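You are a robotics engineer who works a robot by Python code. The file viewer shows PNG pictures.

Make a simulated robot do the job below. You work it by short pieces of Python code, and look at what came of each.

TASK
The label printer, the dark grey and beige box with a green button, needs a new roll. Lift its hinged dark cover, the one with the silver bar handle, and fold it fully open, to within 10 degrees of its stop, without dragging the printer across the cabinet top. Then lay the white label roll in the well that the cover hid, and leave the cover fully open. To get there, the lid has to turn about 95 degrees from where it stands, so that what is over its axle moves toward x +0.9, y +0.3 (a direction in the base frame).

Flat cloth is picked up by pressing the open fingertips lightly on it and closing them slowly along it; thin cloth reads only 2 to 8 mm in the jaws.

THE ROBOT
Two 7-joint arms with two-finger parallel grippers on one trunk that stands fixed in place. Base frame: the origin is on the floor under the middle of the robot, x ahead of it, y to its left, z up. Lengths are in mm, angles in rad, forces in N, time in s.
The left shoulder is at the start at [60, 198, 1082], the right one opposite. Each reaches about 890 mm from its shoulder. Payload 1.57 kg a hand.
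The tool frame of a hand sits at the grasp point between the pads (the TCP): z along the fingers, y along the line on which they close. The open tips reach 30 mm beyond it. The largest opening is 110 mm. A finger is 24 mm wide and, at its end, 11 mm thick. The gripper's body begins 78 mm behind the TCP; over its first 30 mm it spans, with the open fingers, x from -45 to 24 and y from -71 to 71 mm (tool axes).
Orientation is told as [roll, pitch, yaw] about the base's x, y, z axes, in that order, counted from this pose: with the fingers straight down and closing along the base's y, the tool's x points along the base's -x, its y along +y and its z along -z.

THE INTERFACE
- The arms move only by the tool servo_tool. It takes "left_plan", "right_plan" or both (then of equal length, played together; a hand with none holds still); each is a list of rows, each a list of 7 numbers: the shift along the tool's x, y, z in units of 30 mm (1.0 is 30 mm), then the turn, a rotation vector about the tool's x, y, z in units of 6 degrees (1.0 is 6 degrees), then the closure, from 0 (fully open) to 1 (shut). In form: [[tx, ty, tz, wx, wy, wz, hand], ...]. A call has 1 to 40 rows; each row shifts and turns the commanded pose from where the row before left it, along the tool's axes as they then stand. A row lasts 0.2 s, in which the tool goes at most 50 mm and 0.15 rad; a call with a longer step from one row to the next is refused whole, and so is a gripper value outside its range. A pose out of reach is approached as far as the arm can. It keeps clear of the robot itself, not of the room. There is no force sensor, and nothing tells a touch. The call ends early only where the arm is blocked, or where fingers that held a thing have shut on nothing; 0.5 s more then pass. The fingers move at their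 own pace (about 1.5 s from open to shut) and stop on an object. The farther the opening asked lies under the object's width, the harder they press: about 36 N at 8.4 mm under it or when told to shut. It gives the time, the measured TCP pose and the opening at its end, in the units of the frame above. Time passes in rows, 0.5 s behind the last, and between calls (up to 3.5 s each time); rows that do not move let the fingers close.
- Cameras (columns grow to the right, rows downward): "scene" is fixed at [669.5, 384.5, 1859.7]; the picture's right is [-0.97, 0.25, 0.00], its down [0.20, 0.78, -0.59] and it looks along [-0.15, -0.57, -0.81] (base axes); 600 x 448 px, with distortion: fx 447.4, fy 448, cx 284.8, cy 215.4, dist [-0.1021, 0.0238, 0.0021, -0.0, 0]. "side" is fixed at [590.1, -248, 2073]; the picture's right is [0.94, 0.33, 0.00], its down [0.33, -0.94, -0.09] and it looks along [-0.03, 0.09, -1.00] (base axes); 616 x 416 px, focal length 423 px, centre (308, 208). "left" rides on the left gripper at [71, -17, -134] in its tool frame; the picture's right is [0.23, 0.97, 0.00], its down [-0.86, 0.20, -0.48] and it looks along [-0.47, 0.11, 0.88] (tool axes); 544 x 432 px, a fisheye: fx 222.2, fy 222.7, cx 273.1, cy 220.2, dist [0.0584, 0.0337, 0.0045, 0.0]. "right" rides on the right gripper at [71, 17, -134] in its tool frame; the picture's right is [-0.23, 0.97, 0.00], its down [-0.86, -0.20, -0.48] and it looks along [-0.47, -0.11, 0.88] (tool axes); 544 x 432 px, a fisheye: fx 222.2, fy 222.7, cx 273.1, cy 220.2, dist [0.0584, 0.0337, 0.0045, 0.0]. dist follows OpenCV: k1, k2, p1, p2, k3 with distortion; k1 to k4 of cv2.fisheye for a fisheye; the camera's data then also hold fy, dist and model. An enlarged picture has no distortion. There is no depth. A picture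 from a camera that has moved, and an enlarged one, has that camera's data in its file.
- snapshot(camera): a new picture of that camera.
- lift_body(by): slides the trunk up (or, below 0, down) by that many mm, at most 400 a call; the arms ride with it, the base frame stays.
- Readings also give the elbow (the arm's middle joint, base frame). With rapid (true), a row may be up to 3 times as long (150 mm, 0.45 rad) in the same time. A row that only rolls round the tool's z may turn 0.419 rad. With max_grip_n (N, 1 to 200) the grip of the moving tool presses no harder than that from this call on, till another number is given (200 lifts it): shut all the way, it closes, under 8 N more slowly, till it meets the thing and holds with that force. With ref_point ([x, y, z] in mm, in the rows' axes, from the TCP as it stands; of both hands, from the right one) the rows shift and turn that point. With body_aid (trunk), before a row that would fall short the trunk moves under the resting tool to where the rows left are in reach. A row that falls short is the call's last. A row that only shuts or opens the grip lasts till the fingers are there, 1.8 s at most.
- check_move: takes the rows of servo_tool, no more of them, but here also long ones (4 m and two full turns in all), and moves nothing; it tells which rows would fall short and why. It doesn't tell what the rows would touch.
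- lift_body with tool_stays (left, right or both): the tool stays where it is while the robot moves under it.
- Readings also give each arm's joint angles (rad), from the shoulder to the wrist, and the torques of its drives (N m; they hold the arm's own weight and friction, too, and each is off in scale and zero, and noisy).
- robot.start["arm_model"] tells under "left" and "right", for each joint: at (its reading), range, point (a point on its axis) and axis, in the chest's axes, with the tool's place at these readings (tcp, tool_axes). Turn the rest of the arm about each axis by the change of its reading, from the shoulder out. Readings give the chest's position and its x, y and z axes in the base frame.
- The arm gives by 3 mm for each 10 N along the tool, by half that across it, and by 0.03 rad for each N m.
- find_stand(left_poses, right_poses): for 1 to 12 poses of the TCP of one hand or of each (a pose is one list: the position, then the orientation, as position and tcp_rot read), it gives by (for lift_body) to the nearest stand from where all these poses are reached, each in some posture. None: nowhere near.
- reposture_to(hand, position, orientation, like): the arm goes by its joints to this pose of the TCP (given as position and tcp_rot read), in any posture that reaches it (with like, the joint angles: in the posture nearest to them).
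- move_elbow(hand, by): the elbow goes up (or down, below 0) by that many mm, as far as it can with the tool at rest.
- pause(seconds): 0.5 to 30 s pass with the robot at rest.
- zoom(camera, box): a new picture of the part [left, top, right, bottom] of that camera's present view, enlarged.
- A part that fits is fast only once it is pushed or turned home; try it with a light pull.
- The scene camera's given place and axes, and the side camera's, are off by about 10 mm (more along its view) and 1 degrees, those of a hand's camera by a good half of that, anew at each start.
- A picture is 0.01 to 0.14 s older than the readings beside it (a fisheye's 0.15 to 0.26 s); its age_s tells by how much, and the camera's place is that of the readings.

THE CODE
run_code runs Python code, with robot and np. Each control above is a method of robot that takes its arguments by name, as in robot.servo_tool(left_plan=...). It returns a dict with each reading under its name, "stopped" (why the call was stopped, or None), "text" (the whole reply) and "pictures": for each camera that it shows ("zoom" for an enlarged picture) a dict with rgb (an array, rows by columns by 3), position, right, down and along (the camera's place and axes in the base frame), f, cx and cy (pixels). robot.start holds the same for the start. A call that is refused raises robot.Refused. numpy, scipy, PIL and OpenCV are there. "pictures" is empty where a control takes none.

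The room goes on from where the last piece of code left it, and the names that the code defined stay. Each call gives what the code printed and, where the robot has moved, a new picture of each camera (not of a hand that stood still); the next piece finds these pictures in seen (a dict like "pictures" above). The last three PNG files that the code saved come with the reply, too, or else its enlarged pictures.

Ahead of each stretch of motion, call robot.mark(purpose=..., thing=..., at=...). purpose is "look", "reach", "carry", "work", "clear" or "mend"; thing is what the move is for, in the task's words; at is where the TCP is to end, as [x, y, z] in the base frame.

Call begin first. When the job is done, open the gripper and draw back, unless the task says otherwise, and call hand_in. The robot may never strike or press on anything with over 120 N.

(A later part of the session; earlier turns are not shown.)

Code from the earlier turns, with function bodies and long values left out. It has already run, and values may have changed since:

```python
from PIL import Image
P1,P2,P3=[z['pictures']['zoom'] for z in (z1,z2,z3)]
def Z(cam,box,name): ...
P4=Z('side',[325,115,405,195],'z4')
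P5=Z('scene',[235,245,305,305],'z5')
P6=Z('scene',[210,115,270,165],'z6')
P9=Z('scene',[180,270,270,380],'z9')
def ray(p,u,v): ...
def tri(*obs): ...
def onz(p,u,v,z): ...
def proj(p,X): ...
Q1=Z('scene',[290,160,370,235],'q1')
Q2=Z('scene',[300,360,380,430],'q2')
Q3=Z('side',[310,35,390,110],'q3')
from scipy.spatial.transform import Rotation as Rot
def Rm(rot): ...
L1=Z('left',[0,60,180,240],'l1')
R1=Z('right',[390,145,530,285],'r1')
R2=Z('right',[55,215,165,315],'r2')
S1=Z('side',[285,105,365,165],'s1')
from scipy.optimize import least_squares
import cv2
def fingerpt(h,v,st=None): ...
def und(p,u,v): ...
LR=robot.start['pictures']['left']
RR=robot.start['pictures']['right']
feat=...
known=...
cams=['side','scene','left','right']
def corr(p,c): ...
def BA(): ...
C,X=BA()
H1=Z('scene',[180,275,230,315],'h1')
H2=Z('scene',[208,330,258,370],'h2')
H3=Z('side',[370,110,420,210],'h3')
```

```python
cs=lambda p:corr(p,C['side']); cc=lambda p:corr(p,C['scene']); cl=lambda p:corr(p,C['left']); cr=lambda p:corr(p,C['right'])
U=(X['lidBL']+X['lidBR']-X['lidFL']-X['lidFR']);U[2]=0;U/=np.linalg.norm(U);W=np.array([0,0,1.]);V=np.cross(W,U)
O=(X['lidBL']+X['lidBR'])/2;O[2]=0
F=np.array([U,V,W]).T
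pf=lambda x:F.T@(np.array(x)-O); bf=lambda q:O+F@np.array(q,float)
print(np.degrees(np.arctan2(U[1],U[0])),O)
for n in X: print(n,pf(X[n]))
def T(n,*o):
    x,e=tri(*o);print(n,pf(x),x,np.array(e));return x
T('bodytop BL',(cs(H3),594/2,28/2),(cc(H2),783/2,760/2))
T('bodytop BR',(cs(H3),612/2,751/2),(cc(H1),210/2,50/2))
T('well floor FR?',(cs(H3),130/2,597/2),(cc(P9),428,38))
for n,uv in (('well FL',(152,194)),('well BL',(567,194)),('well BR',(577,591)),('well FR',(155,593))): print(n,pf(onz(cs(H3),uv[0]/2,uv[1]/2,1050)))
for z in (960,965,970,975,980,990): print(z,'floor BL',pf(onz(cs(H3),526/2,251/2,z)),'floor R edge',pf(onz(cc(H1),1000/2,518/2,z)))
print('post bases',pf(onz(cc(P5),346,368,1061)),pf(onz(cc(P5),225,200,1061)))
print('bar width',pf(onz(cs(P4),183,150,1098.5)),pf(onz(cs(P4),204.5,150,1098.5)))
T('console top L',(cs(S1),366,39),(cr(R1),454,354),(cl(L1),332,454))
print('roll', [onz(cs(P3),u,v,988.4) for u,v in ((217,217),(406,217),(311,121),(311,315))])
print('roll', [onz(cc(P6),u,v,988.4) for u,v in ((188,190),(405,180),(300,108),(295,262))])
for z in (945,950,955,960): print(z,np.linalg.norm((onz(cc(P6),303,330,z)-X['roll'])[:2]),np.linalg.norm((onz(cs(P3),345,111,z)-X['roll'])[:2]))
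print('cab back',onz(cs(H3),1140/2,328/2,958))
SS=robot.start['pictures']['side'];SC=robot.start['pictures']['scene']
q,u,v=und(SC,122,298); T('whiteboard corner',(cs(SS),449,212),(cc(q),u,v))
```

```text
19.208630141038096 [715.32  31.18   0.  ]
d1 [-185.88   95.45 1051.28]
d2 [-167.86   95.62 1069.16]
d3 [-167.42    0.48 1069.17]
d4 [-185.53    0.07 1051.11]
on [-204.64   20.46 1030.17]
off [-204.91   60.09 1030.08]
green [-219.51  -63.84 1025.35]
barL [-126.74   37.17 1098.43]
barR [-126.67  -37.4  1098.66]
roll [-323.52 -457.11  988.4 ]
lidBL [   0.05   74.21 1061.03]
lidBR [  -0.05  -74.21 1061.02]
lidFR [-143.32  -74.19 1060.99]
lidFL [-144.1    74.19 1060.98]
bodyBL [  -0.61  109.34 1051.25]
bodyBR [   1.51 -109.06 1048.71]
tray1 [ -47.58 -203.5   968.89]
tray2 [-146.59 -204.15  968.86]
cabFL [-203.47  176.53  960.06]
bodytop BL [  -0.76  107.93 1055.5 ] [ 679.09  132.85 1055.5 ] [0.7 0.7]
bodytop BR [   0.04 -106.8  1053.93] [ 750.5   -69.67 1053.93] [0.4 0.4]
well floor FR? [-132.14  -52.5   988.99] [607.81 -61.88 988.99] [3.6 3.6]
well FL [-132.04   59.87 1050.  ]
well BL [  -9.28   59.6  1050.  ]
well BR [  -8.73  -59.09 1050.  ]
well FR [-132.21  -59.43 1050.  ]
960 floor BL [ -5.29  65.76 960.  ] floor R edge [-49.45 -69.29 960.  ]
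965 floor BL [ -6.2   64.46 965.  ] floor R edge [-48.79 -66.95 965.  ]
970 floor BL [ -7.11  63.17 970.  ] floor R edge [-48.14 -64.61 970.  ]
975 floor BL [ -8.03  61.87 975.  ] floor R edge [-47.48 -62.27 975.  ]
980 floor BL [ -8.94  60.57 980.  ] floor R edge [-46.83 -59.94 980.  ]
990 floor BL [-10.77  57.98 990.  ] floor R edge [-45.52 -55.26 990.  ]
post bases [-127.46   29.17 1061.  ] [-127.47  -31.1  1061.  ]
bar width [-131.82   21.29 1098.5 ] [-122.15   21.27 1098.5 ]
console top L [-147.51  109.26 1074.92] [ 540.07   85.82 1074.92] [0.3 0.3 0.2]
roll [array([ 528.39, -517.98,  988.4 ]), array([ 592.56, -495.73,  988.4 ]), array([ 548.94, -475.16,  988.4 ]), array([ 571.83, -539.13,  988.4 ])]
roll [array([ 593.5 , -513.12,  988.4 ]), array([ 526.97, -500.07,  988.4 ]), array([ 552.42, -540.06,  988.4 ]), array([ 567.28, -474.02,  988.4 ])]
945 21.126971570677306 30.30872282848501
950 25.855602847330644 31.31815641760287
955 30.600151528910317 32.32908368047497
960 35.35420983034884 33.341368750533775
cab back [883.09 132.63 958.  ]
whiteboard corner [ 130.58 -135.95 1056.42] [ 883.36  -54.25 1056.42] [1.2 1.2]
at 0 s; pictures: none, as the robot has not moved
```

```python
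s=robot.start
pL=np.array(s['left_position']);RL=Rm(s['left_tcp_rot'])
for uv in ((803,497),(757,495),(705,548),(662,552),(570,628),(467,725),(565,755),(1338,610),(1375,615),(1432,697),(1465,712),(1598,905)):
    q,u,v=und(LR,uv[0]/4,50+uv[1]/4);o,d=ray(cl(q),u,v);o=RL.T@(o-pL);d=RL.T@d
    print(uv,o+d*(11-o[0])/d[0])
AM=s['arm_model']
def fk(h,q,chest):
    m=AM[h];R=np.eye(3);t=np.zeros(3);pts=[]
    for i in range(7):
        a=np.array(m['axis'][i]);a/=np.linalg.norm(a);p=np.array(m['point'][i])
        pts.append(R@p+t+chest)
        Ri=Rot.from_rotvec(a*(q[i]-m['at'][i])).as_matrix()
        t=t+R@(p-Ri@p);R=R@Ri
    return R@np.array(m['tcp'])+t+chest,R@np.array(m['tool_axes']).T,np.array(pts)
def ik(h,p,R,q0,chest,w=0.5):
    rg=np.array(AM[h]['range']);mid=rg.mean(1);half=(rg[:,1]-rg[:,0])/2
    def res(q):
        pp,RR_,_=fk(h,q,chest)
        return np.r_[pp-p,300*Rot.from_matrix(RR_@R.T).as_rotvec(),w*(q-q0),0.6*((q-mid)/half)**6]
    so=least_squares(res,np.clip(q0,rg[:,0]+.02,rg[:,1]-.02),bounds=(rg[:,0]+.01,rg[:,1]-.01))
    return so.x,np.linalg.norm(so.fun[:6])
HU,HZ=0.5,1058.
def bar(th):
    a=np.radians(th);du,dz=-127.0-HU,1098.5-HZ
    return bf([HU+du*np.cos(a)+dz*np.sin(a),0,HZ-du*np.sin(a)+dz*np.cos(a)])
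def Rlid(al,be,sg):
    a,b=np.radians([al,be])
    z=np.cos(b)*(np.sin(a)*U-np.cos(a)*W)-np.sin(b)*V
    y=sg*(np.cos(a)*U+np.sin(a)*W)
    return np.array([np.cross(y,z),y,z]).T
ch0=np.array(s['chest position']);qL=np.array(s['left_joint angles']);qR=np.array(s['right_joint angles'])
for up in (0,60):
  for sg in (1,):
    for be in (20,30,40,50):
        for al in (10,20,30):
            R=Rlid(al,be,sg);q,e=ik('left',bar(100)-14*R[:,2],R,qL,ch0+[0,0,up])
            print(up,sg,be,al,q,round(e,1))
```

```text
(803, 497) [ 11.   -58.23  31.32]
(757, 495) [ 11.   -66.77  27.55]
(705, 548) [ 11.   -65.75  -2.37]
(662, 552) [ 11.   -71.55  -7.18]
(570, 628) [ 11.   -72.33 -36.87]
(467, 725) [ 11.   -72.14 -62.49]
(565, 755) [ 11.   -58.66 -63.58]
(1338, 610) [11.   55.36 31.45]
(1375, 615) [11.   64.93 33.81]
(1432, 697) [11.   65.34 -2.27]
(1465, 712) [11.   71.09 -5.61]
(1598, 905) [ 11.    71.79 -57.42]
0 1 20 10 [-0.31  0.99 -0.15  0.36  0.    1.4  -1.07] 66.7
0 1 20 20 [-0.36  1.06 -0.4   0.23  0.16  1.4  -1.13] 36.3
0 1 20 30 [-0.38  1.07 -0.37  0.23  0.05  1.31 -1.14] 6.8
0 1 30 10 [-0.22  1.02  0.03  0.29  0.    1.4  -1.11] 49.5
0 1 30 20 [-0.29  1.06 -0.36  0.22  0.3   1.36 -1.21] 21.8
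0 1 30 30 [-0.31  0.89 -0.12  0.54  0.    1.11 -1.23] 0.0
0 1 40 10 [-0.18  1.06 -0.14  0.22  0.36  1.4  -1.2 ] 34.4
0 1 40 20 [-0.2   1.05 -0.14  0.22  0.3   1.33 -1.28] 9.6
0 1 40 30 [-0.19  0.8   0.03  0.73  0.11  0.97 -1.38] 0.0
0 1 50 10 [-0.11  1.07 -0.09  0.22  0.49  1.37 -1.28] 21.5
0 1 50 20 [-0.1   1.06  0.07  0.25  0.31  1.28 -1.38] 0.2
0 1 50 30 [-0.05  0.78  0.17  0.81  0.26  0.9  -1.57] 0.0
60 1 20 10 [-0.27  1.08 -0.14  0.31  0.    1.4  -1.09] 46.1
60 1 20 20 [-0.33  1.14 -0.41  0.22  0.18  1.37 -1.14] 16.3
60 1 20 30 [-0.38  0.91 -0.19  0.68 -0.15  1.03 -1.09] 0.0
60 1 30 10 [-0.19  1.12 -0.    0.23  0.05  1.4  -1.15] 30.2
60 1 30 20 [-0.23  1.12 -0.16  0.23  0.14  1.32 -1.22] 2.5
60 1 30 30 [-0.25  0.81 -0.04  0.86 -0.07  0.87 -1.23] 0.0
60 1 40 10 [-0.15  1.13 -0.15  0.22  0.38  1.37 -1.25] 16.7
60 1 40 20 [-0.14  0.94  0.03  0.59  0.17  1.1  -1.34] 0.0
60 1 40 30 [-0.1   0.76  0.13  0.96  0.06  0.77 -1.42] 0.0
60 1 50 10 [-0.06  1.15  0.05  0.23  0.38  1.34 -1.33] 5.6
60 1 50 20 [-0.01  0.9   0.16  0.73  0.3   1.   -1.51] 0.0
60 1 50 30 [ 0.07  0.78  0.31  1.    0.21  0.74 -1.63] 0.0
at 0 s; pictures: none, as the robot has not moved
```

```python
def boxpts(x,y,z,st=2.):
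    g=[np.linspace(a,b,max(2,int(abs(b-a)/st)+1)) for a,b in (x,y,z)]
    P=np.stack(np.meshgrid(*g,indexing='ij'),-1);m=np.ones(P.shape[:3],bool);m[1:-1,1:-1,1:-1]=False
    return P[m]
def handpts(w,h='left'):
    P=[]
    for sg in (1,-1):
        P+=[boxpts((-12,12),(sg*w/2,sg*(w/2+11)),(-4,30)),boxpts((-12,12),(sg*w/2,sg*(w/2+16.5)),(-62,-4)),boxpts((-14,14),(sg*w/2,sg*(w/2+18)),(-78,-62),4)]
    cy=-17 if h=='left' else 17
    P+=[boxpts((-45,24),(-71,71),(-150,-78),6),boxpts((24,100),(cy-28,cy+28),(-170,-115),6),boxpts((-45,45),(-45,45),(-280,-150),8)]
    return np.vstack(P)
def sbox(P,lo,hi):
    lo=np.array(lo,float);hi=np.array(hi,float);q=np.abs(P-(lo+hi)/2)-(hi-lo)/2
    return np.linalg.norm(np.maximum(q,0),axis=1)+np.minimum(q.max(1),0)
def sseg(P,a,b,r):
    a=np.array(a,float);b=np.array(b,float);t=np.clip((P-a)@(b-a)/((b-a)@(b-a)),0,1)
    return np.linalg.norm(P-a-t[:,None]*(b-a),axis=1)-r
def clear(p,R,w,th,h='left',extra=None):
    Pt=handpts(w,h)
    if extra is not None: Pt=np.vstack([Pt,extra])
    P=(Pt@R.T+p-O)@F
    a=np.radians(th);du=P[:,0]-HU;dz=P[:,2]-HZ
    L=np.c_[HU+du*np.cos(a)-dz*np.sin(a),P[:,1],HZ+du*np.sin(a)+dz*np.cos(a)]
    con=np.maximum(sbox(P,(-245,-110,958),(-146.5,110,1076)),((P[:,2]-1069)-(P[:,0]+167.5))*.707)
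    d=dict(lid=sbox(L,(-144,-74.5,1055),(0.5,74.5,1061)),postL=sseg(L,(-127,30,1061),(-127,30,1098),4),postR=sseg(L,(-127,-30,1061),(-127,-30,1098),4),bar=sseg(L,(-127,-35,1098.5),(-127,35,1098.5),5),con=con,
      knob=sseg(P,(-220,40,1015),(-235,40,1032),18),btn=sseg(P,(-212,-64,1018),(-219,-64,1025),11),
      body=np.min([sbox(P,(-147,59.5,958),(3,110,1055)),sbox(P,(-147,-110,958),(3,-59.5,1055)),sbox(P,(-147,-60,958),(-132,60,1055)),sbox(P,(-9,-60,958),(3,60,1055))],0),floor=sbox(P,(-147,-60,958),(3,60,982)))
    return {k:round(float(v.min()),1) for k,v in d.items()}
ch1=ch0+[0,0,60]
for be,off,dv in ((40,17,-3),(45,17,-3),(45,19,-4),(50,17,-3)):
    print('--',be,off,dv)
    for th,al,w in ((0,35,26),(0,35,10),(50,26,10),(95,18,10),(100,17,10),(100,15,10),(103,16,10)):
        R=Rlid(al,be,1);p=bar(th)+dv*V-off*R[:,2];q,e=ik('left',p,R,qL,ch1);c=clear(p,R,w,th)
        print(th,al,w,q,round(e,1),{k:c[k] for k in ('lid','postL','postR','con','knob')})
```

```text
-- 40 17 -3
0 35 26 [-0.13  0.31  0.22  2.02 -0.53  0.11 -0.77] 0.0 {'lid': 9.3, 'postL': 14.6, 'postR': 9.3, 'con': 4.9, 'knob': 65.1}
0 35 10 [-0.13  0.31  0.22  2.02 -0.53  0.11 -0.77] 0.0 {'lid': 13.8, 'postL': 10.3, 'postR': 5.9, 'con': 12.9, 'knob': 65.1}
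50 26 10 [-0.21  0.43  0.08  1.48  0.08  0.62 -1.29] 0.0 {'lid': 17.7, 'postL': 9.9, 'postR': 5.5, 'con': 121.9, 'knob': 180.5}
95 18 10 [-0.15  0.92  0.02  0.6   0.18  1.13 -1.31] 0.0 {'lid': 6.4, 'postL': 3.2, 'postR': 6.3, 'con': 178.6, 'knob': 256.2}
100 17 10 [-0.14  1.08 -0.01  0.32  0.2   1.27 -1.3 ] 0.1 {'lid': 4.2, 'postL': 2.0, 'postR': 6.4, 'con': 183.3, 'knob': 262.2}
100 15 10 [-0.15  1.13 -0.06  0.23  0.27  1.33 -1.28] 4.6 {'lid': 5.3, 'postL': 2.6, 'postR': 6.3, 'con': 186.3, 'knob': 265.0}
103 16 10 [-0.14  1.13 -0.08  0.23  0.28  1.31 -1.29] 5.4 {'lid': 3.1, 'postL': 1.3, 'postR': 6.4, 'con': 186.5, 'knob': 265.9}
-- 45 17 -3
0 35 26 [ 0.24  0.35  0.58  2.04 -0.61  0.07 -0.79] 0.0 {'lid': 9.3, 'postL': 13.2, 'postR': 9.9, 'con': 4.9, 'knob': 63.3}
0 35 10 [ 0.24  0.35  0.58  2.04 -0.61  0.07 -0.79] 0.0 {'lid': 13.8, 'postL': 8.5, 'postR': 6.0, 'con': 12.9, 'knob': 63.3}
50 26 10 [-0.09  0.43  0.18  1.52  0.21  0.58 -1.44] 0.0 {'lid': 17.7, 'postL': 8.0, 'postR': 5.3, 'con': 120.1, 'knob': 177.6}
95 18 10 [-0.09  0.89  0.09  0.69  0.24  1.06 -1.39] 0.0 {'lid': 6.4, 'postL': 0.7, 'postR': 5.7, 'con': 174.8, 'knob': 254.0}
100 17 10 [-0.09  0.99  0.07  0.52  0.25  1.15 -1.37] 0.0 {'lid': 4.2, 'postL': -0.6, 'postR': 5.8, 'con': 179.8, 'knob': 259.9}
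100 15 10 [-0.1   1.09  0.05  0.32  0.26  1.27 -1.33] 0.0 {'lid': 5.3, 'postL': 0.0, 'postR': 5.7, 'con': 182.5, 'knob': 262.5}
103 16 10 [-0.1   1.14  0.03  0.24  0.28  1.29 -1.34] 0.5 {'lid': 3.1, 'postL': -1.2, 'postR': 5.8, 'con': 183.1, 'knob': 263.5}
-- 45 19 -4
0 35 26 [ 0.25  0.35  0.59  2.04 -0.61  0.07 -0.8 ] 0.0 {'lid': 10.4, 'postL': 13.7, 'postR': 10.7, 'con': 4.9, 'knob': 64.3}
0 35 10 [ 0.25  0.35  0.59  2.04 -0.61  0.07 -0.8 ] 0.0 {'lid': 15.0, 'postL': 9.2, 'postR': 6.7, 'con': 12.9, 'knob': 64.3}
50 26 10 [-0.09  0.43  0.17  1.52  0.21  0.58 -1.45] 0.0 {'lid': 18.0, 'postL': 8.7, 'postR': 5.9, 'con': 121.4, 'knob': 178.4}
95 18 10 [-0.09  0.88  0.09  0.69  0.24  1.07 -1.39] 0.0 {'lid': 6.4, 'postL': 1.4, 'postR': 5.8, 'con': 175.5, 'knob': 254.6}
100 17 10 [-0.09  0.98  0.07  0.52  0.25  1.16 -1.37] 0.0 {'lid': 4.2, 'postL': 0.1, 'postR': 5.9, 'con': 180.4, 'knob': 260.5}
100 15 10 [-0.1   1.08  0.05  0.32  0.26  1.27 -1.33] 0.0 {'lid': 5.3, 'postL': 0.7, 'postR': 5.8, 'con': 183.2, 'knob': 263.2}
103 16 10 [-0.1   1.13  0.03  0.24  0.27  1.29 -1.34] 0.5 {'lid': 3.1, 'postL': -0.6, 'postR': 5.9, 'con': 183.8, 'knob': 264.2}
-- 50 17 -3
0 35 26 [ 0.52  0.45  0.85  2.05 -0.74  0.05 -0.79] 0.0 {'lid': 9.4, 'postL': 11.8, 'postR': 10.5, 'con': 4.9, 'knob': 61.8}
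0 35 10 [ 0.52  0.45  0.85  2.05 -0.74  0.05 -0.79] 0.0 {'lid': 13.9, 'postL': 6.6, 'postR': 6.4, 'con': 12.9, 'knob': 61.8}
50 26 10 [ 0.04  0.44  0.29  1.54  0.34  0.56 -1.61] 0.0 {'lid': 17.7, 'postL': 6.0, 'postR': 5.5, 'con': 113.7, 'knob': 174.6}
95 18 10 [-0.03  0.87  0.15  0.76  0.31  1.02 -1.47] 0.0 {'lid': 6.4, 'postL': -1.9, 'postR': 5.4, 'con': 171.1, 'knob': 251.7}
100 17 10 [-0.03  0.95  0.13  0.61  0.31  1.09 -1.45] 0.0 {'lid': 4.2, 'postL': -3.1, 'postR': 5.5, 'con': 176.3, 'knob': 257.5}
100 15 10 [-0.04  1.01  0.12  0.5   0.31  1.16 -1.42] 0.0 {'lid': 5.3, 'postL': -2.3, 'postR': 5.4, 'con': 178.8, 'knob': 259.8}
103 16 10 [-0.04  1.03  0.12  0.46  0.31  1.17 -1.43] 0.0 {'lid': 3.1, 'postL': -3.9, 'postR': 5.5, 'con': 179.8, 'knob': 261.0}
at 0 s; pictures: none, as the robot has not moved
```

```python
from scipy.spatial.transform import Slerp
from scipy.interpolate import CubicSpline
def pose(h,st): return np.array(st[h+'_position'],float),Rm(st[h+'_tcp_rot'])
def rows(p,R,path):
    out=[]
    for p2,R2_,w in path:
        out.append([*map(float,R.T@(p2-p)/30),*map(float,Rot.from_matrix(R.T@R2_).as_rotvec()/np.radians(6)),float(np.clip(1-w/110,0,1))]);p,R=p2,R2_
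    return out
def bez(P,t):
    P=[np.array(x,float) for x in P]
    while len(P)>1: P=[a*(1-t)+b*t for a,b in zip(P,P[1:])]
    return P[0]
def ease(t): t=min(max(t,0),1); return 0.45*t+0.55*(3*t*t-2*t**3)
def curve(P,Ra,Rb,wa,wb,n,rend=1.,rstart=0.):
    sl=Slerp([0,1],Rot.from_matrix([Ra,Rb]))
    return [(bez(P,ease(i/n)),sl(min(1,ease((i/n-rstart)/(rend-rstart)))).as_matrix(),wa+(wb-wa)*min(1,i/n/0.7)) for i in range(1,n+1)]
def show(r,h):
    print(r['stopped'],r['t'],{k:r[k] for k in r if k.startswith(h+'_')},r['chest position'])
BE,OFF,DV=40,18,-5
Rg=Rlid(32,BE,1);pg=bar(0)+DV*V-OFF*Rg[:,2];ppre=pg-42*Rg[:,2]+1.5*Rg[:,1]
p0=pL+[0,0,60]
path=curve([p0,p0+[0,-50,10],ppre-40*Rg[:,2],ppre],RL,Rg,110,28,15)
for p,R,w in path: c=clear(p,R,w,0);print(p,round(w),min(c.items(),key=lambda k:k[1]))
robot.mark(purpose='reach',thing='silver bar handle of the printer cover',at=pg.tolist())
r=robot.lift_body(by=60);show(r,'left')
p0,Rc=pose('left',r)
path=curve([p0,p0+[0,-50,10],ppre-40*Rg[:,2],ppre],Rc,Rg,110,28,15)
rw=rows(p0,Rc,path)
ck=robot.check_move(left_plan=rw);print(ck['text'])
```

```text
[ 548.46  192.69 1146.8 ] 102 ('con', 59.9)
[ 548.31  184.11 1148.25] 94 ('con', 57.6)
[ 548.    172.65 1149.92] 87 ('con', 53.9)
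[ 547.57  158.4  1151.66] 79 ('con', 49.8)
[ 547.08  141.73 1153.28] 71 ('con', 46.2)
[ 546.68  123.31 1154.58] 63 ('con', 42.8)
[ 546.53  104.01 1155.35] 55 ('con', 41.8)
[ 546.81   84.86 1155.42] 48 ('con', 41.0)
[ 547.67   66.88 1154.66] 40 ('con', 39.9)
[ 549.19   50.98 1153.04] 32 ('bar', 35.6)
[ 551.37   37.79 1150.63] 28 ('bar', 30.2)
[ 554.08   27.65 1147.61] 28 ('bar', 23.7)
[ 557.09   20.51 1144.28] 28 ('bar', 19.9)
[ 560.04   15.99 1141.02] 28 ('bar', 17.7)
[ 562.55   13.5  1138.27] 28 ('bar', 14.7)
None 1.3 {'left_position': [549.0, 198.3, 1144.7], 'left_tcp_rot': [-0.001, 0.0, 0.0], 'left_grip_width': 110.0, 'left_joint angles': [-0.532, 0.463, -0.511, 1.356, -0.131, 1.4, 0.089], 'left_joint torques': [-4.11, -17.75, 1.13, -8.11, 0.01, 0.05, 0.07], 'left_elbow': [213.1, 223.5, 1412.0]} [2.1, 0.0, 1141.9]
every row is in reach
at 1 s; pictures: scene, right, left, side
```

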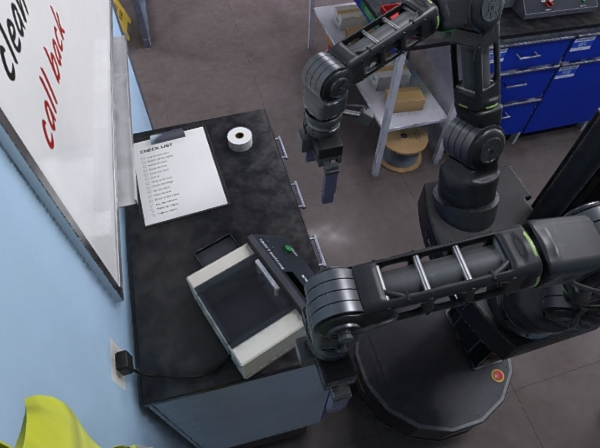

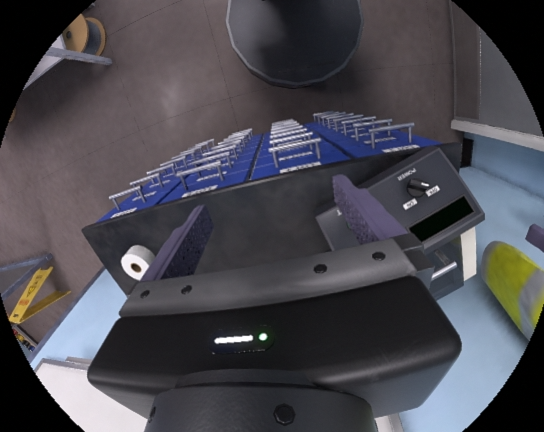

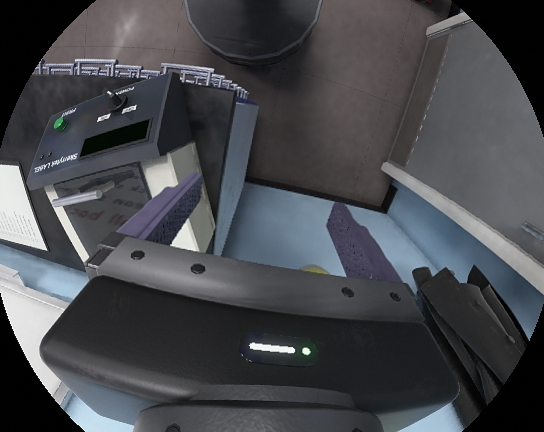

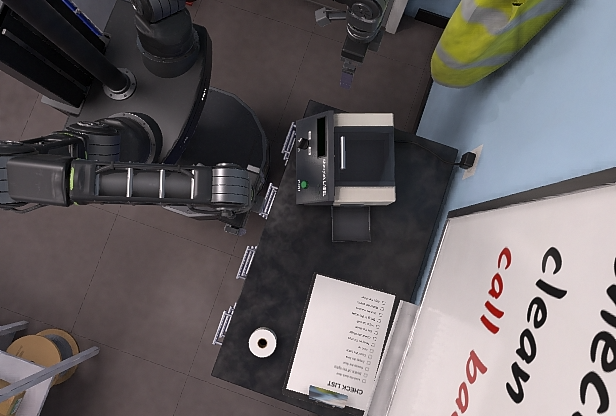

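```python
print(np.abs(np.linalg.norm(np.array(rw)[:,3:6],axis=1)).max()*np.radians(6))
L2=robot.zoom(camera='left',box=[20,80,180,230])['pictures']['zoom']
if np.linalg.norm(np.array(rw)[:,3:6],axis=1).max()*np.radians(6)>0.148:
    path=curve([p0,p0+[0,-50,10],ppre-40*Rg[:,2],ppre],Rc,Rg,110,28,17);rw=rows(p0,Rc,path)
r=robot.servo_tool(left_plan=rw);show(r,'left')
p,R=pose('left',r);print(p-ppre,np.degrees(Rot.from_matrix(R.T@Rg).as_rotvec()))
def overlay(p,pts,name,g=0.8):
    im=((p['rgb']/255.)**g*255).astype('uint8').copy()
    im=cv2.resize(im,None,fx=2,fy=2,interpolation=cv2.INTER_CUBIC)
    for x in pts:
        u,v=proj(p,x)*2
        if abs(u)<5000 and abs(v)<5000: cv2.circle(im,(int(u),int(v)),3,(255,0,0),-1)
    Image.fromarray(im).save(name+'.png')
pts=[X[k] for k in ('barL','barR','lidBL','lidBR','lidFL','lidFR','d1','d2','d3','d4','green')]
w=r['left_grip_width']
tips=[p+R@np.array([sx*11,sy*w/2,30]) for sx in (1,-1) for sy in (1,-1)]
L3=robot.zoom(camera='left',box=[170,80,370,280])['pictures']['zoom'];overlay(cl(L3),pts+tips,'a')
S3=robot.zoom(camera='side',box=[305,110,385,180])['pictures']['zoom'];overlay(cs(S3),pts+tips,'b')
C3=robot.zoom(camera='scene',box=[235,245,315,315])['pictures']['zoom'];overlay(cc(C3),pts+tips,'c')
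```

```text
0.13938250609718097
None 5.3 {'left_position': [562.1, 13.9, 1139.1], 'left_tcp_rot': [0.689, -0.573, -1.651], 'left_grip_width': 27.9, 'left_joint angles': [-0.342, 0.168, -0.019, 2.059, 0.089, 0.223, -1.319], 'left_joint torques': [-2.6, -14.6, 3.06, -7.32, 0.1, -0.66, 0.03], 'left_elbow': [141.0, 274.4, 1430.8]} [1.7, 0.0, 1142.0]
[-0.45  0.4   0.83] [ 0.36 -0.25 -0.02]
at 5 s; pictures: scene, left, side, a.png, b.png, c.png
```

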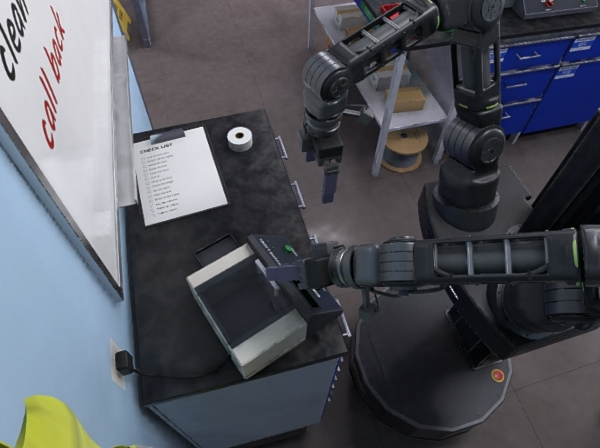

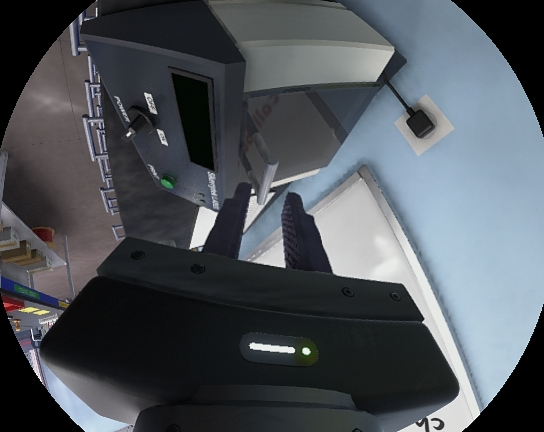

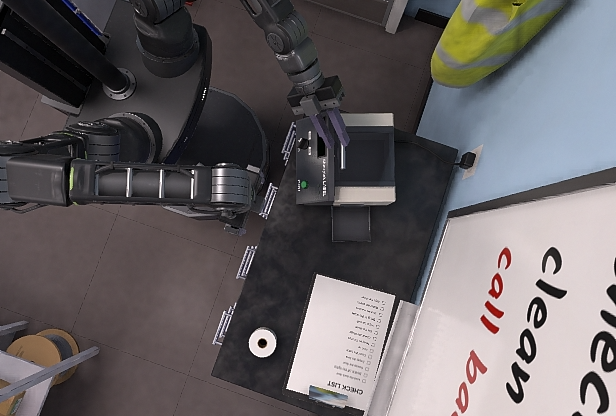

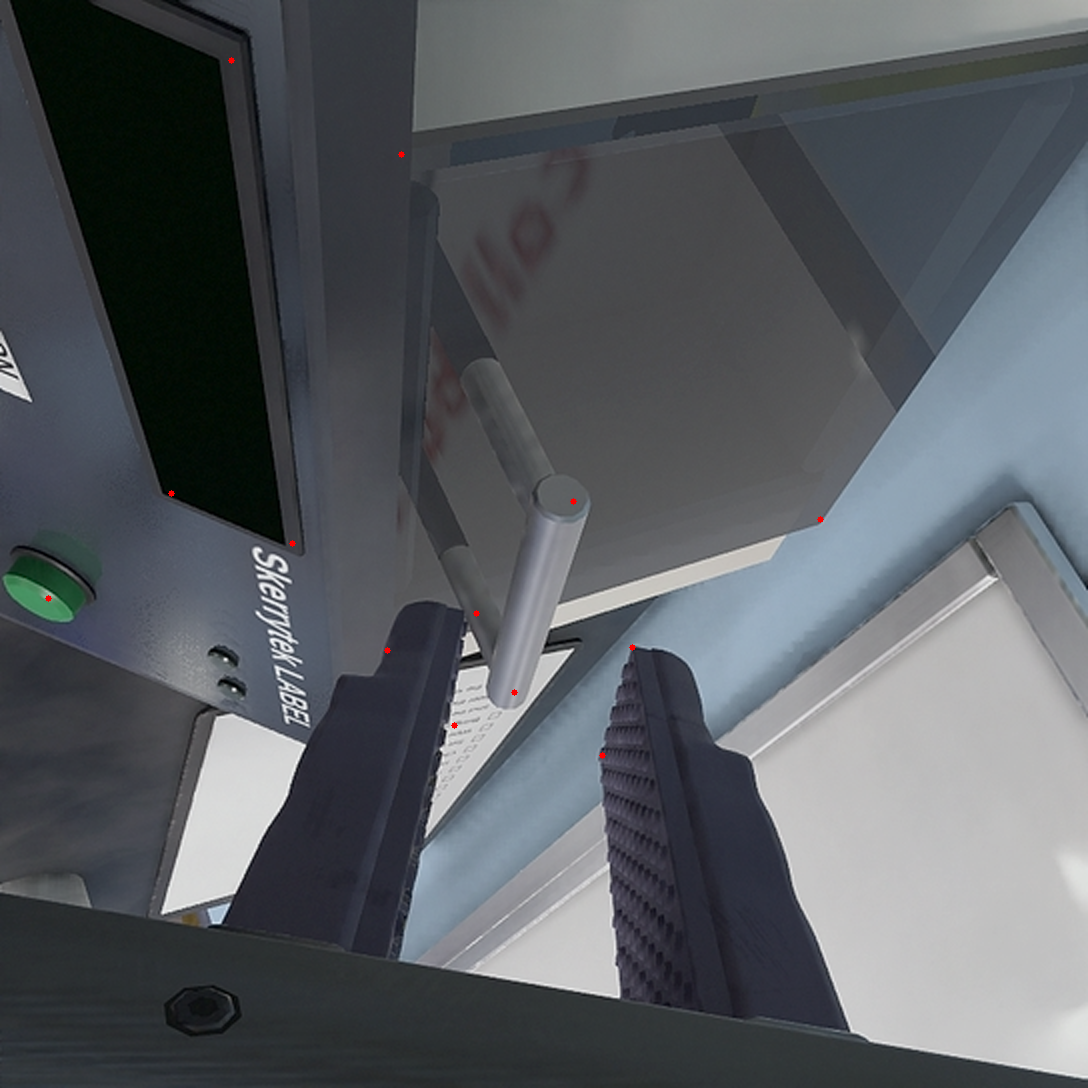

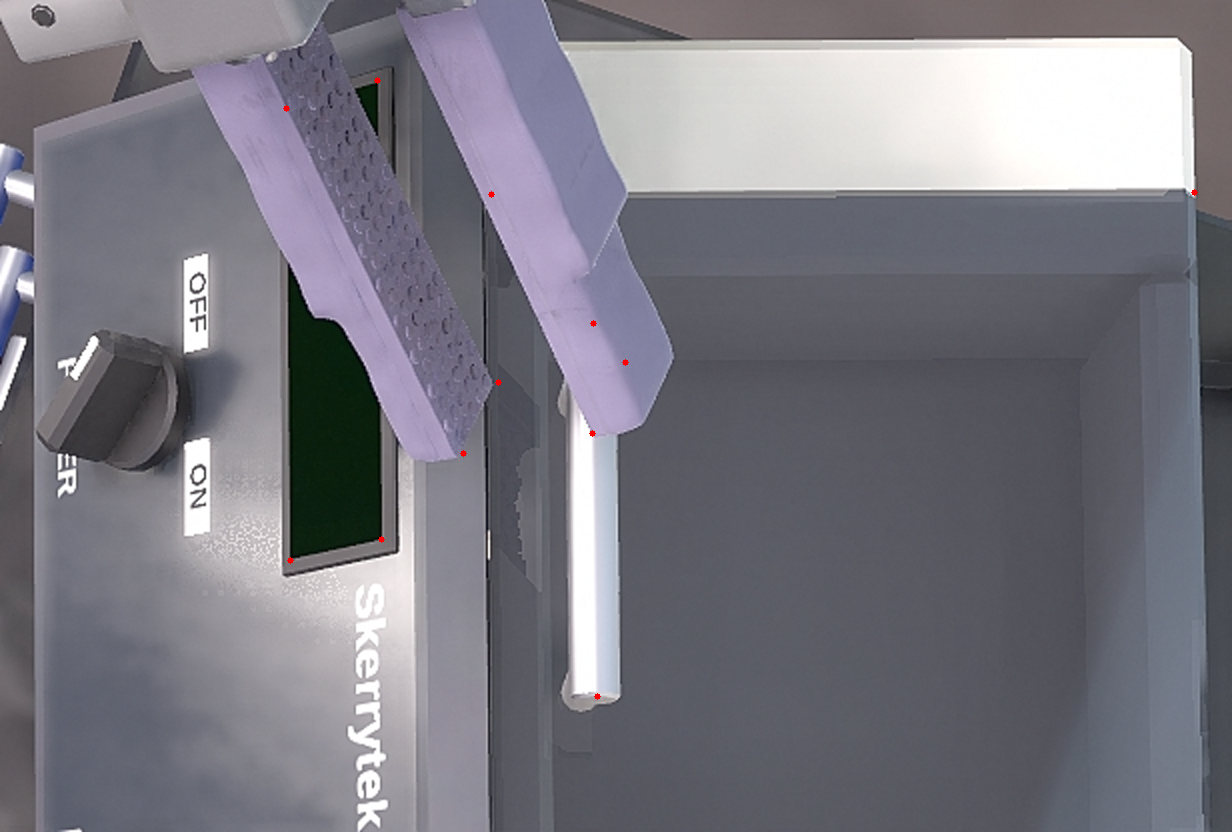

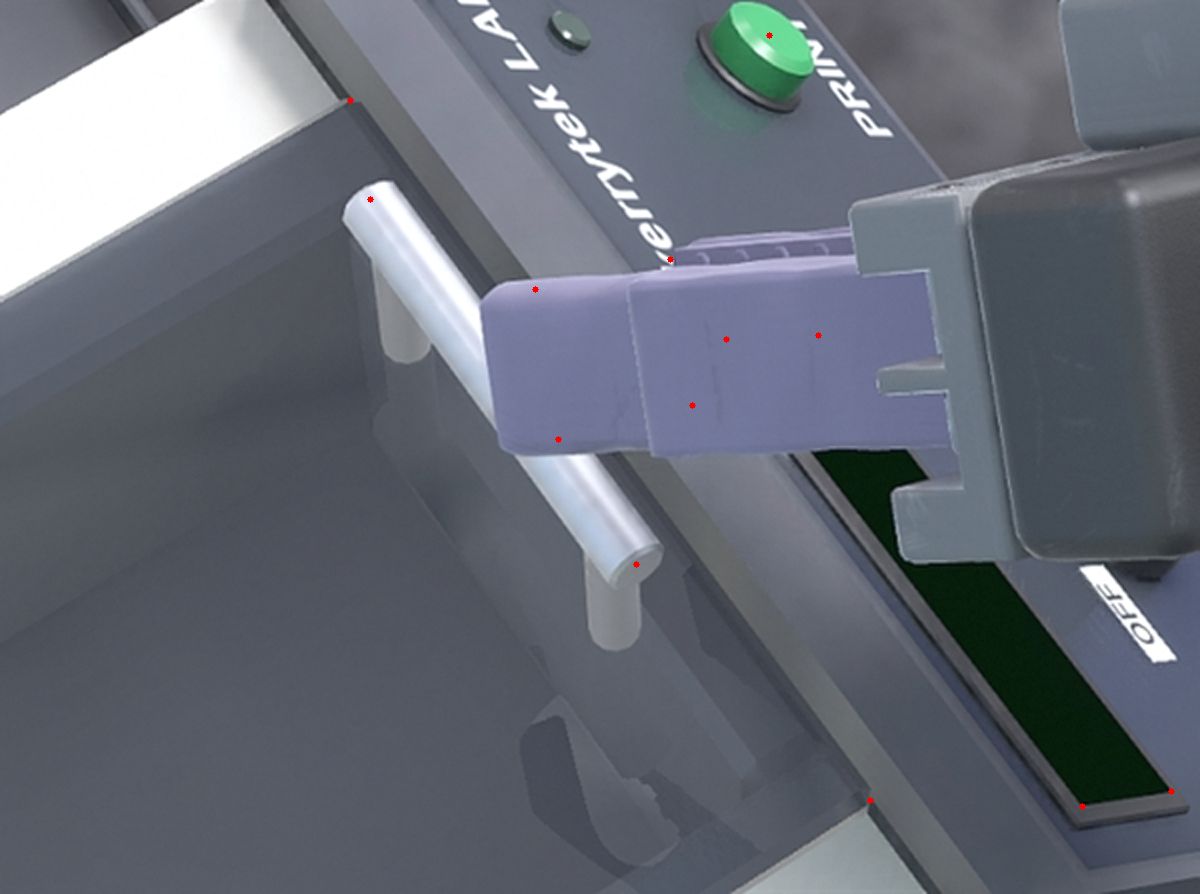

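```python
path=[(ppre+(pg+1.0*Rg[:,1]-ppre)*t,Rg,w) for t,w in ((.25,28),(.55,28),(.82,28),(1,24))]+[(pg,Rg,18),(pg,Rg,0)]
r=robot.servo_tool(left_plan=rows(ppre,Rg,path),max_grip_n=9);show(r,'left')
p,R=pose('left',r);print(p-pg,np.degrees(Rot.from_matrix(R.T@Rg).as_rotvec()))
L3=robot.zoom(camera='left',box=[190,110,350,270])['pictures']['zoom'];overlay(cl(L3),pts,'a')
C3=robot.zoom(camera='scene',box=[235,245,315,315])['pictures']['zoom'];overlay(cc(C3),pts,'c')
def lidpose(th):
    al=32+(18-32)*min(th,90)/90
    R=Rlid(al,BE,1);return bar(th)+DV*V-OFF*R[:,2],R
arc=[(*lidpose(100*ease(i/25)),0) for i in range(1,26)]
print(robot.check_move(left_plan=rows(pg,Rg,arc))['text'])
```

```text
None 7.7 {'left_position': [585.4, -7.0, 1111.8], 'left_tcp_rot': [0.686, -0.575, -1.652], 'left_grip_width': 9.5, 'left_joint angles': [-0.337, 0.295, -0.007, 1.998, 0.094, 0.157, -1.321], 'left_joint torques': [-3.19, -16.7, 3.39, -7.02, 0.11, -0.49, -0.14], 'left_elbow': [176.7, 261.6, 1425.7]} [2.1, -0.2, 1142.0]
[-0.93 -0.19  1.61] [ 0.16 -0.13  0.02]
every row is in reach
at 8 s; pictures: scene, left, side, a.png, c.png
```

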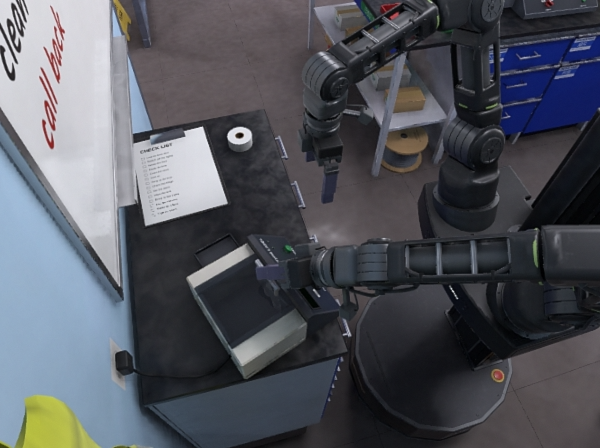

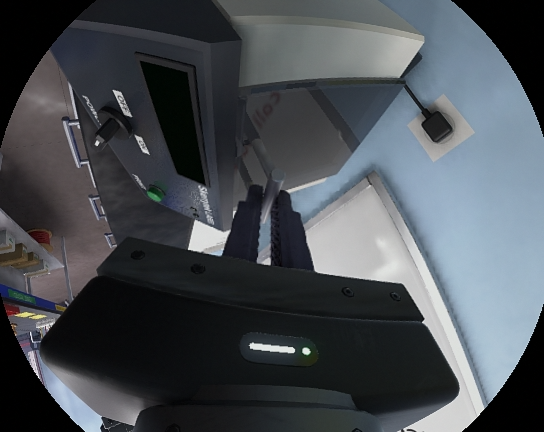

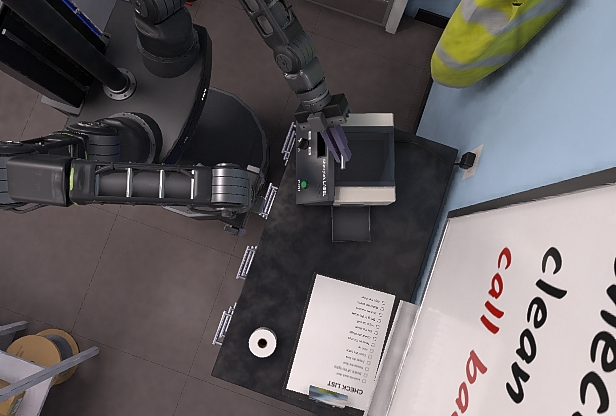

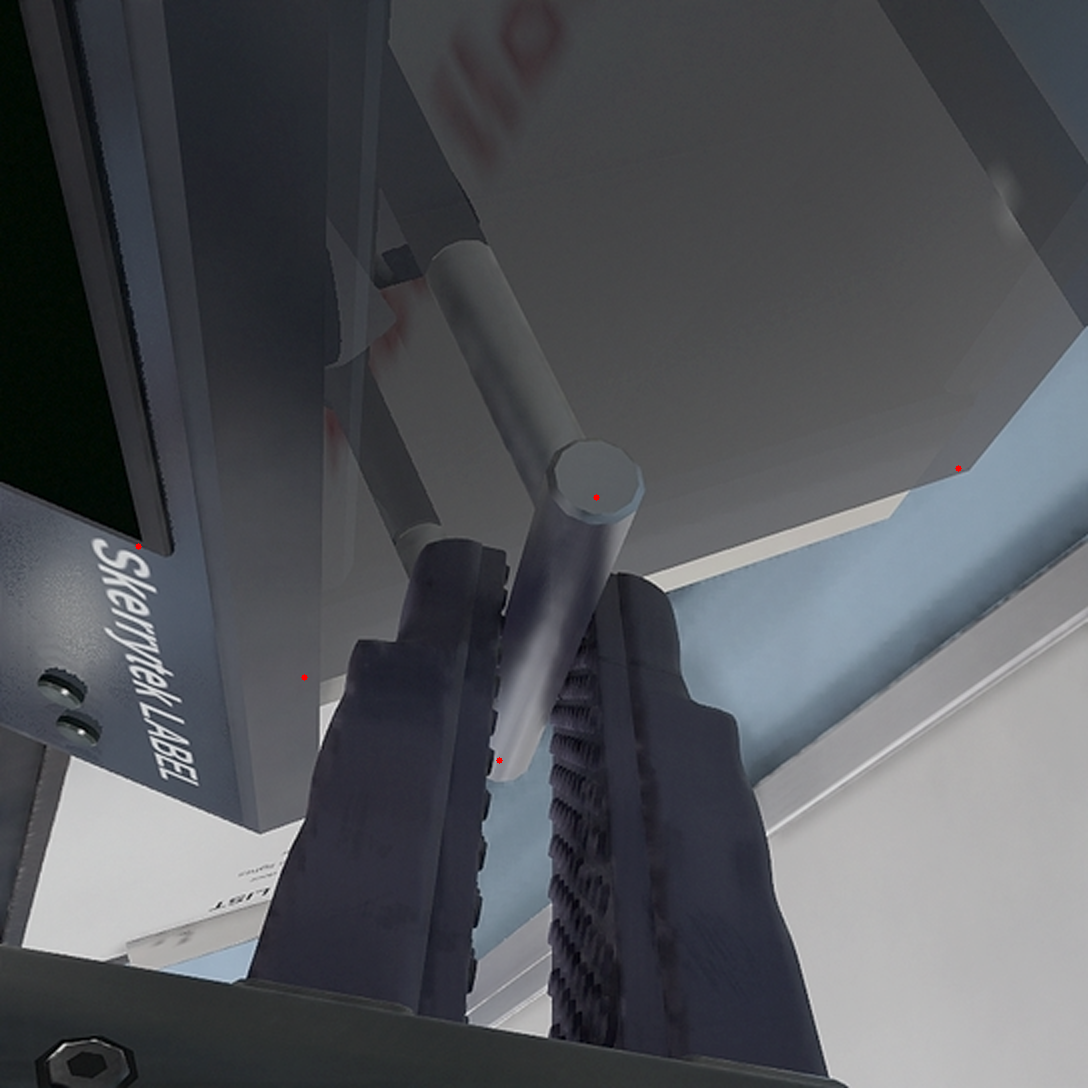

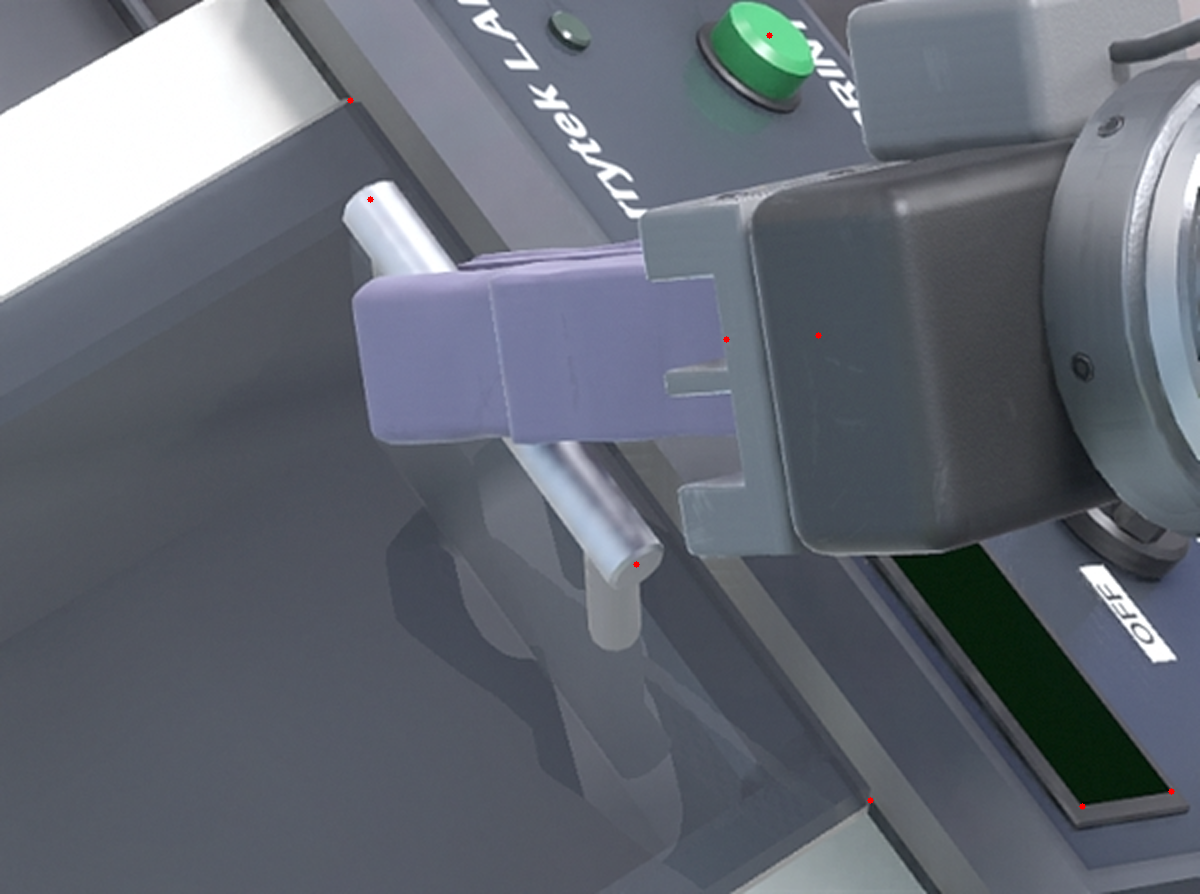

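```python
robot.mark(purpose='work',thing='hinged dark cover of the label printer',at=lidpose(95)[0].tolist())
arc=[(*lidpose(50*ease(i/13)),0) for i in range(1,14)]
r=robot.servo_tool(left_plan=rows(p,R,arc));show(r,'left')
p,R=pose('left',r);print(p-arc[-1][0],np.degrees(Rot.from_matrix(R.T@arc[-1][1]).as_rotvec()))
def lidpt(q,th):
    a=np.radians(th);du,dz=q[0]-HU,q[2]-HZ
    return bf([HU+du*np.cos(a)+dz*np.sin(a),q[1],HZ-du*np.sin(a)+dz*np.cos(a)])
def allpts(th): return [lidpt(pf(X[k]),th) for k in ('barL','barR','lidBL','lidBR','lidFL','lidFR')]+[X[k] for k in ('d1','d2','d3','d4','green','tray1','tray2')]+[bf([-.76,107.93,1055.5]),bf([0,-106.8,1053.9])]
def look(th):
    global L3,S3,C3
    L3=robot.zoom(camera='left',box=[110,20,360,270])['pictures']['zoom'];overlay(cl(L3),allpts(th),'a')
    S3=robot.zoom(camera='side',box=[310,105,440,210])['pictures']['zoom'];overlay(cs(S3),allpts(th),'b')
    C3=robot.zoom(camera='scene',box=[140,240,310,375])['pictures']['zoom'];overlay(cc(C3),allpts(th),'c')
look(50)
```

```text
None 10.6 {'left_position': [657.3, 17.9, 1196.6], 'left_tcp_rot': [0.534, -0.632, -1.567], 'left_grip_width': 9.4, 'left_joint angles': [-0.29, 0.433, -0.028, 1.464, 0.176, 0.66, -1.33], 'left_joint torques': [-2.26, -13.23, 1.33, -6.41, -0.14, -0.66, -0.19], 'left_elbow': [214.0, 245.7, 1405.4]} [-0.4, 0.4, 1140.6]
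[-2.89 -1.03  2.32] [0.17 0.28 0.17]
at 11 s; pictures: scene, left, side, a.png, b.png, c.png
```

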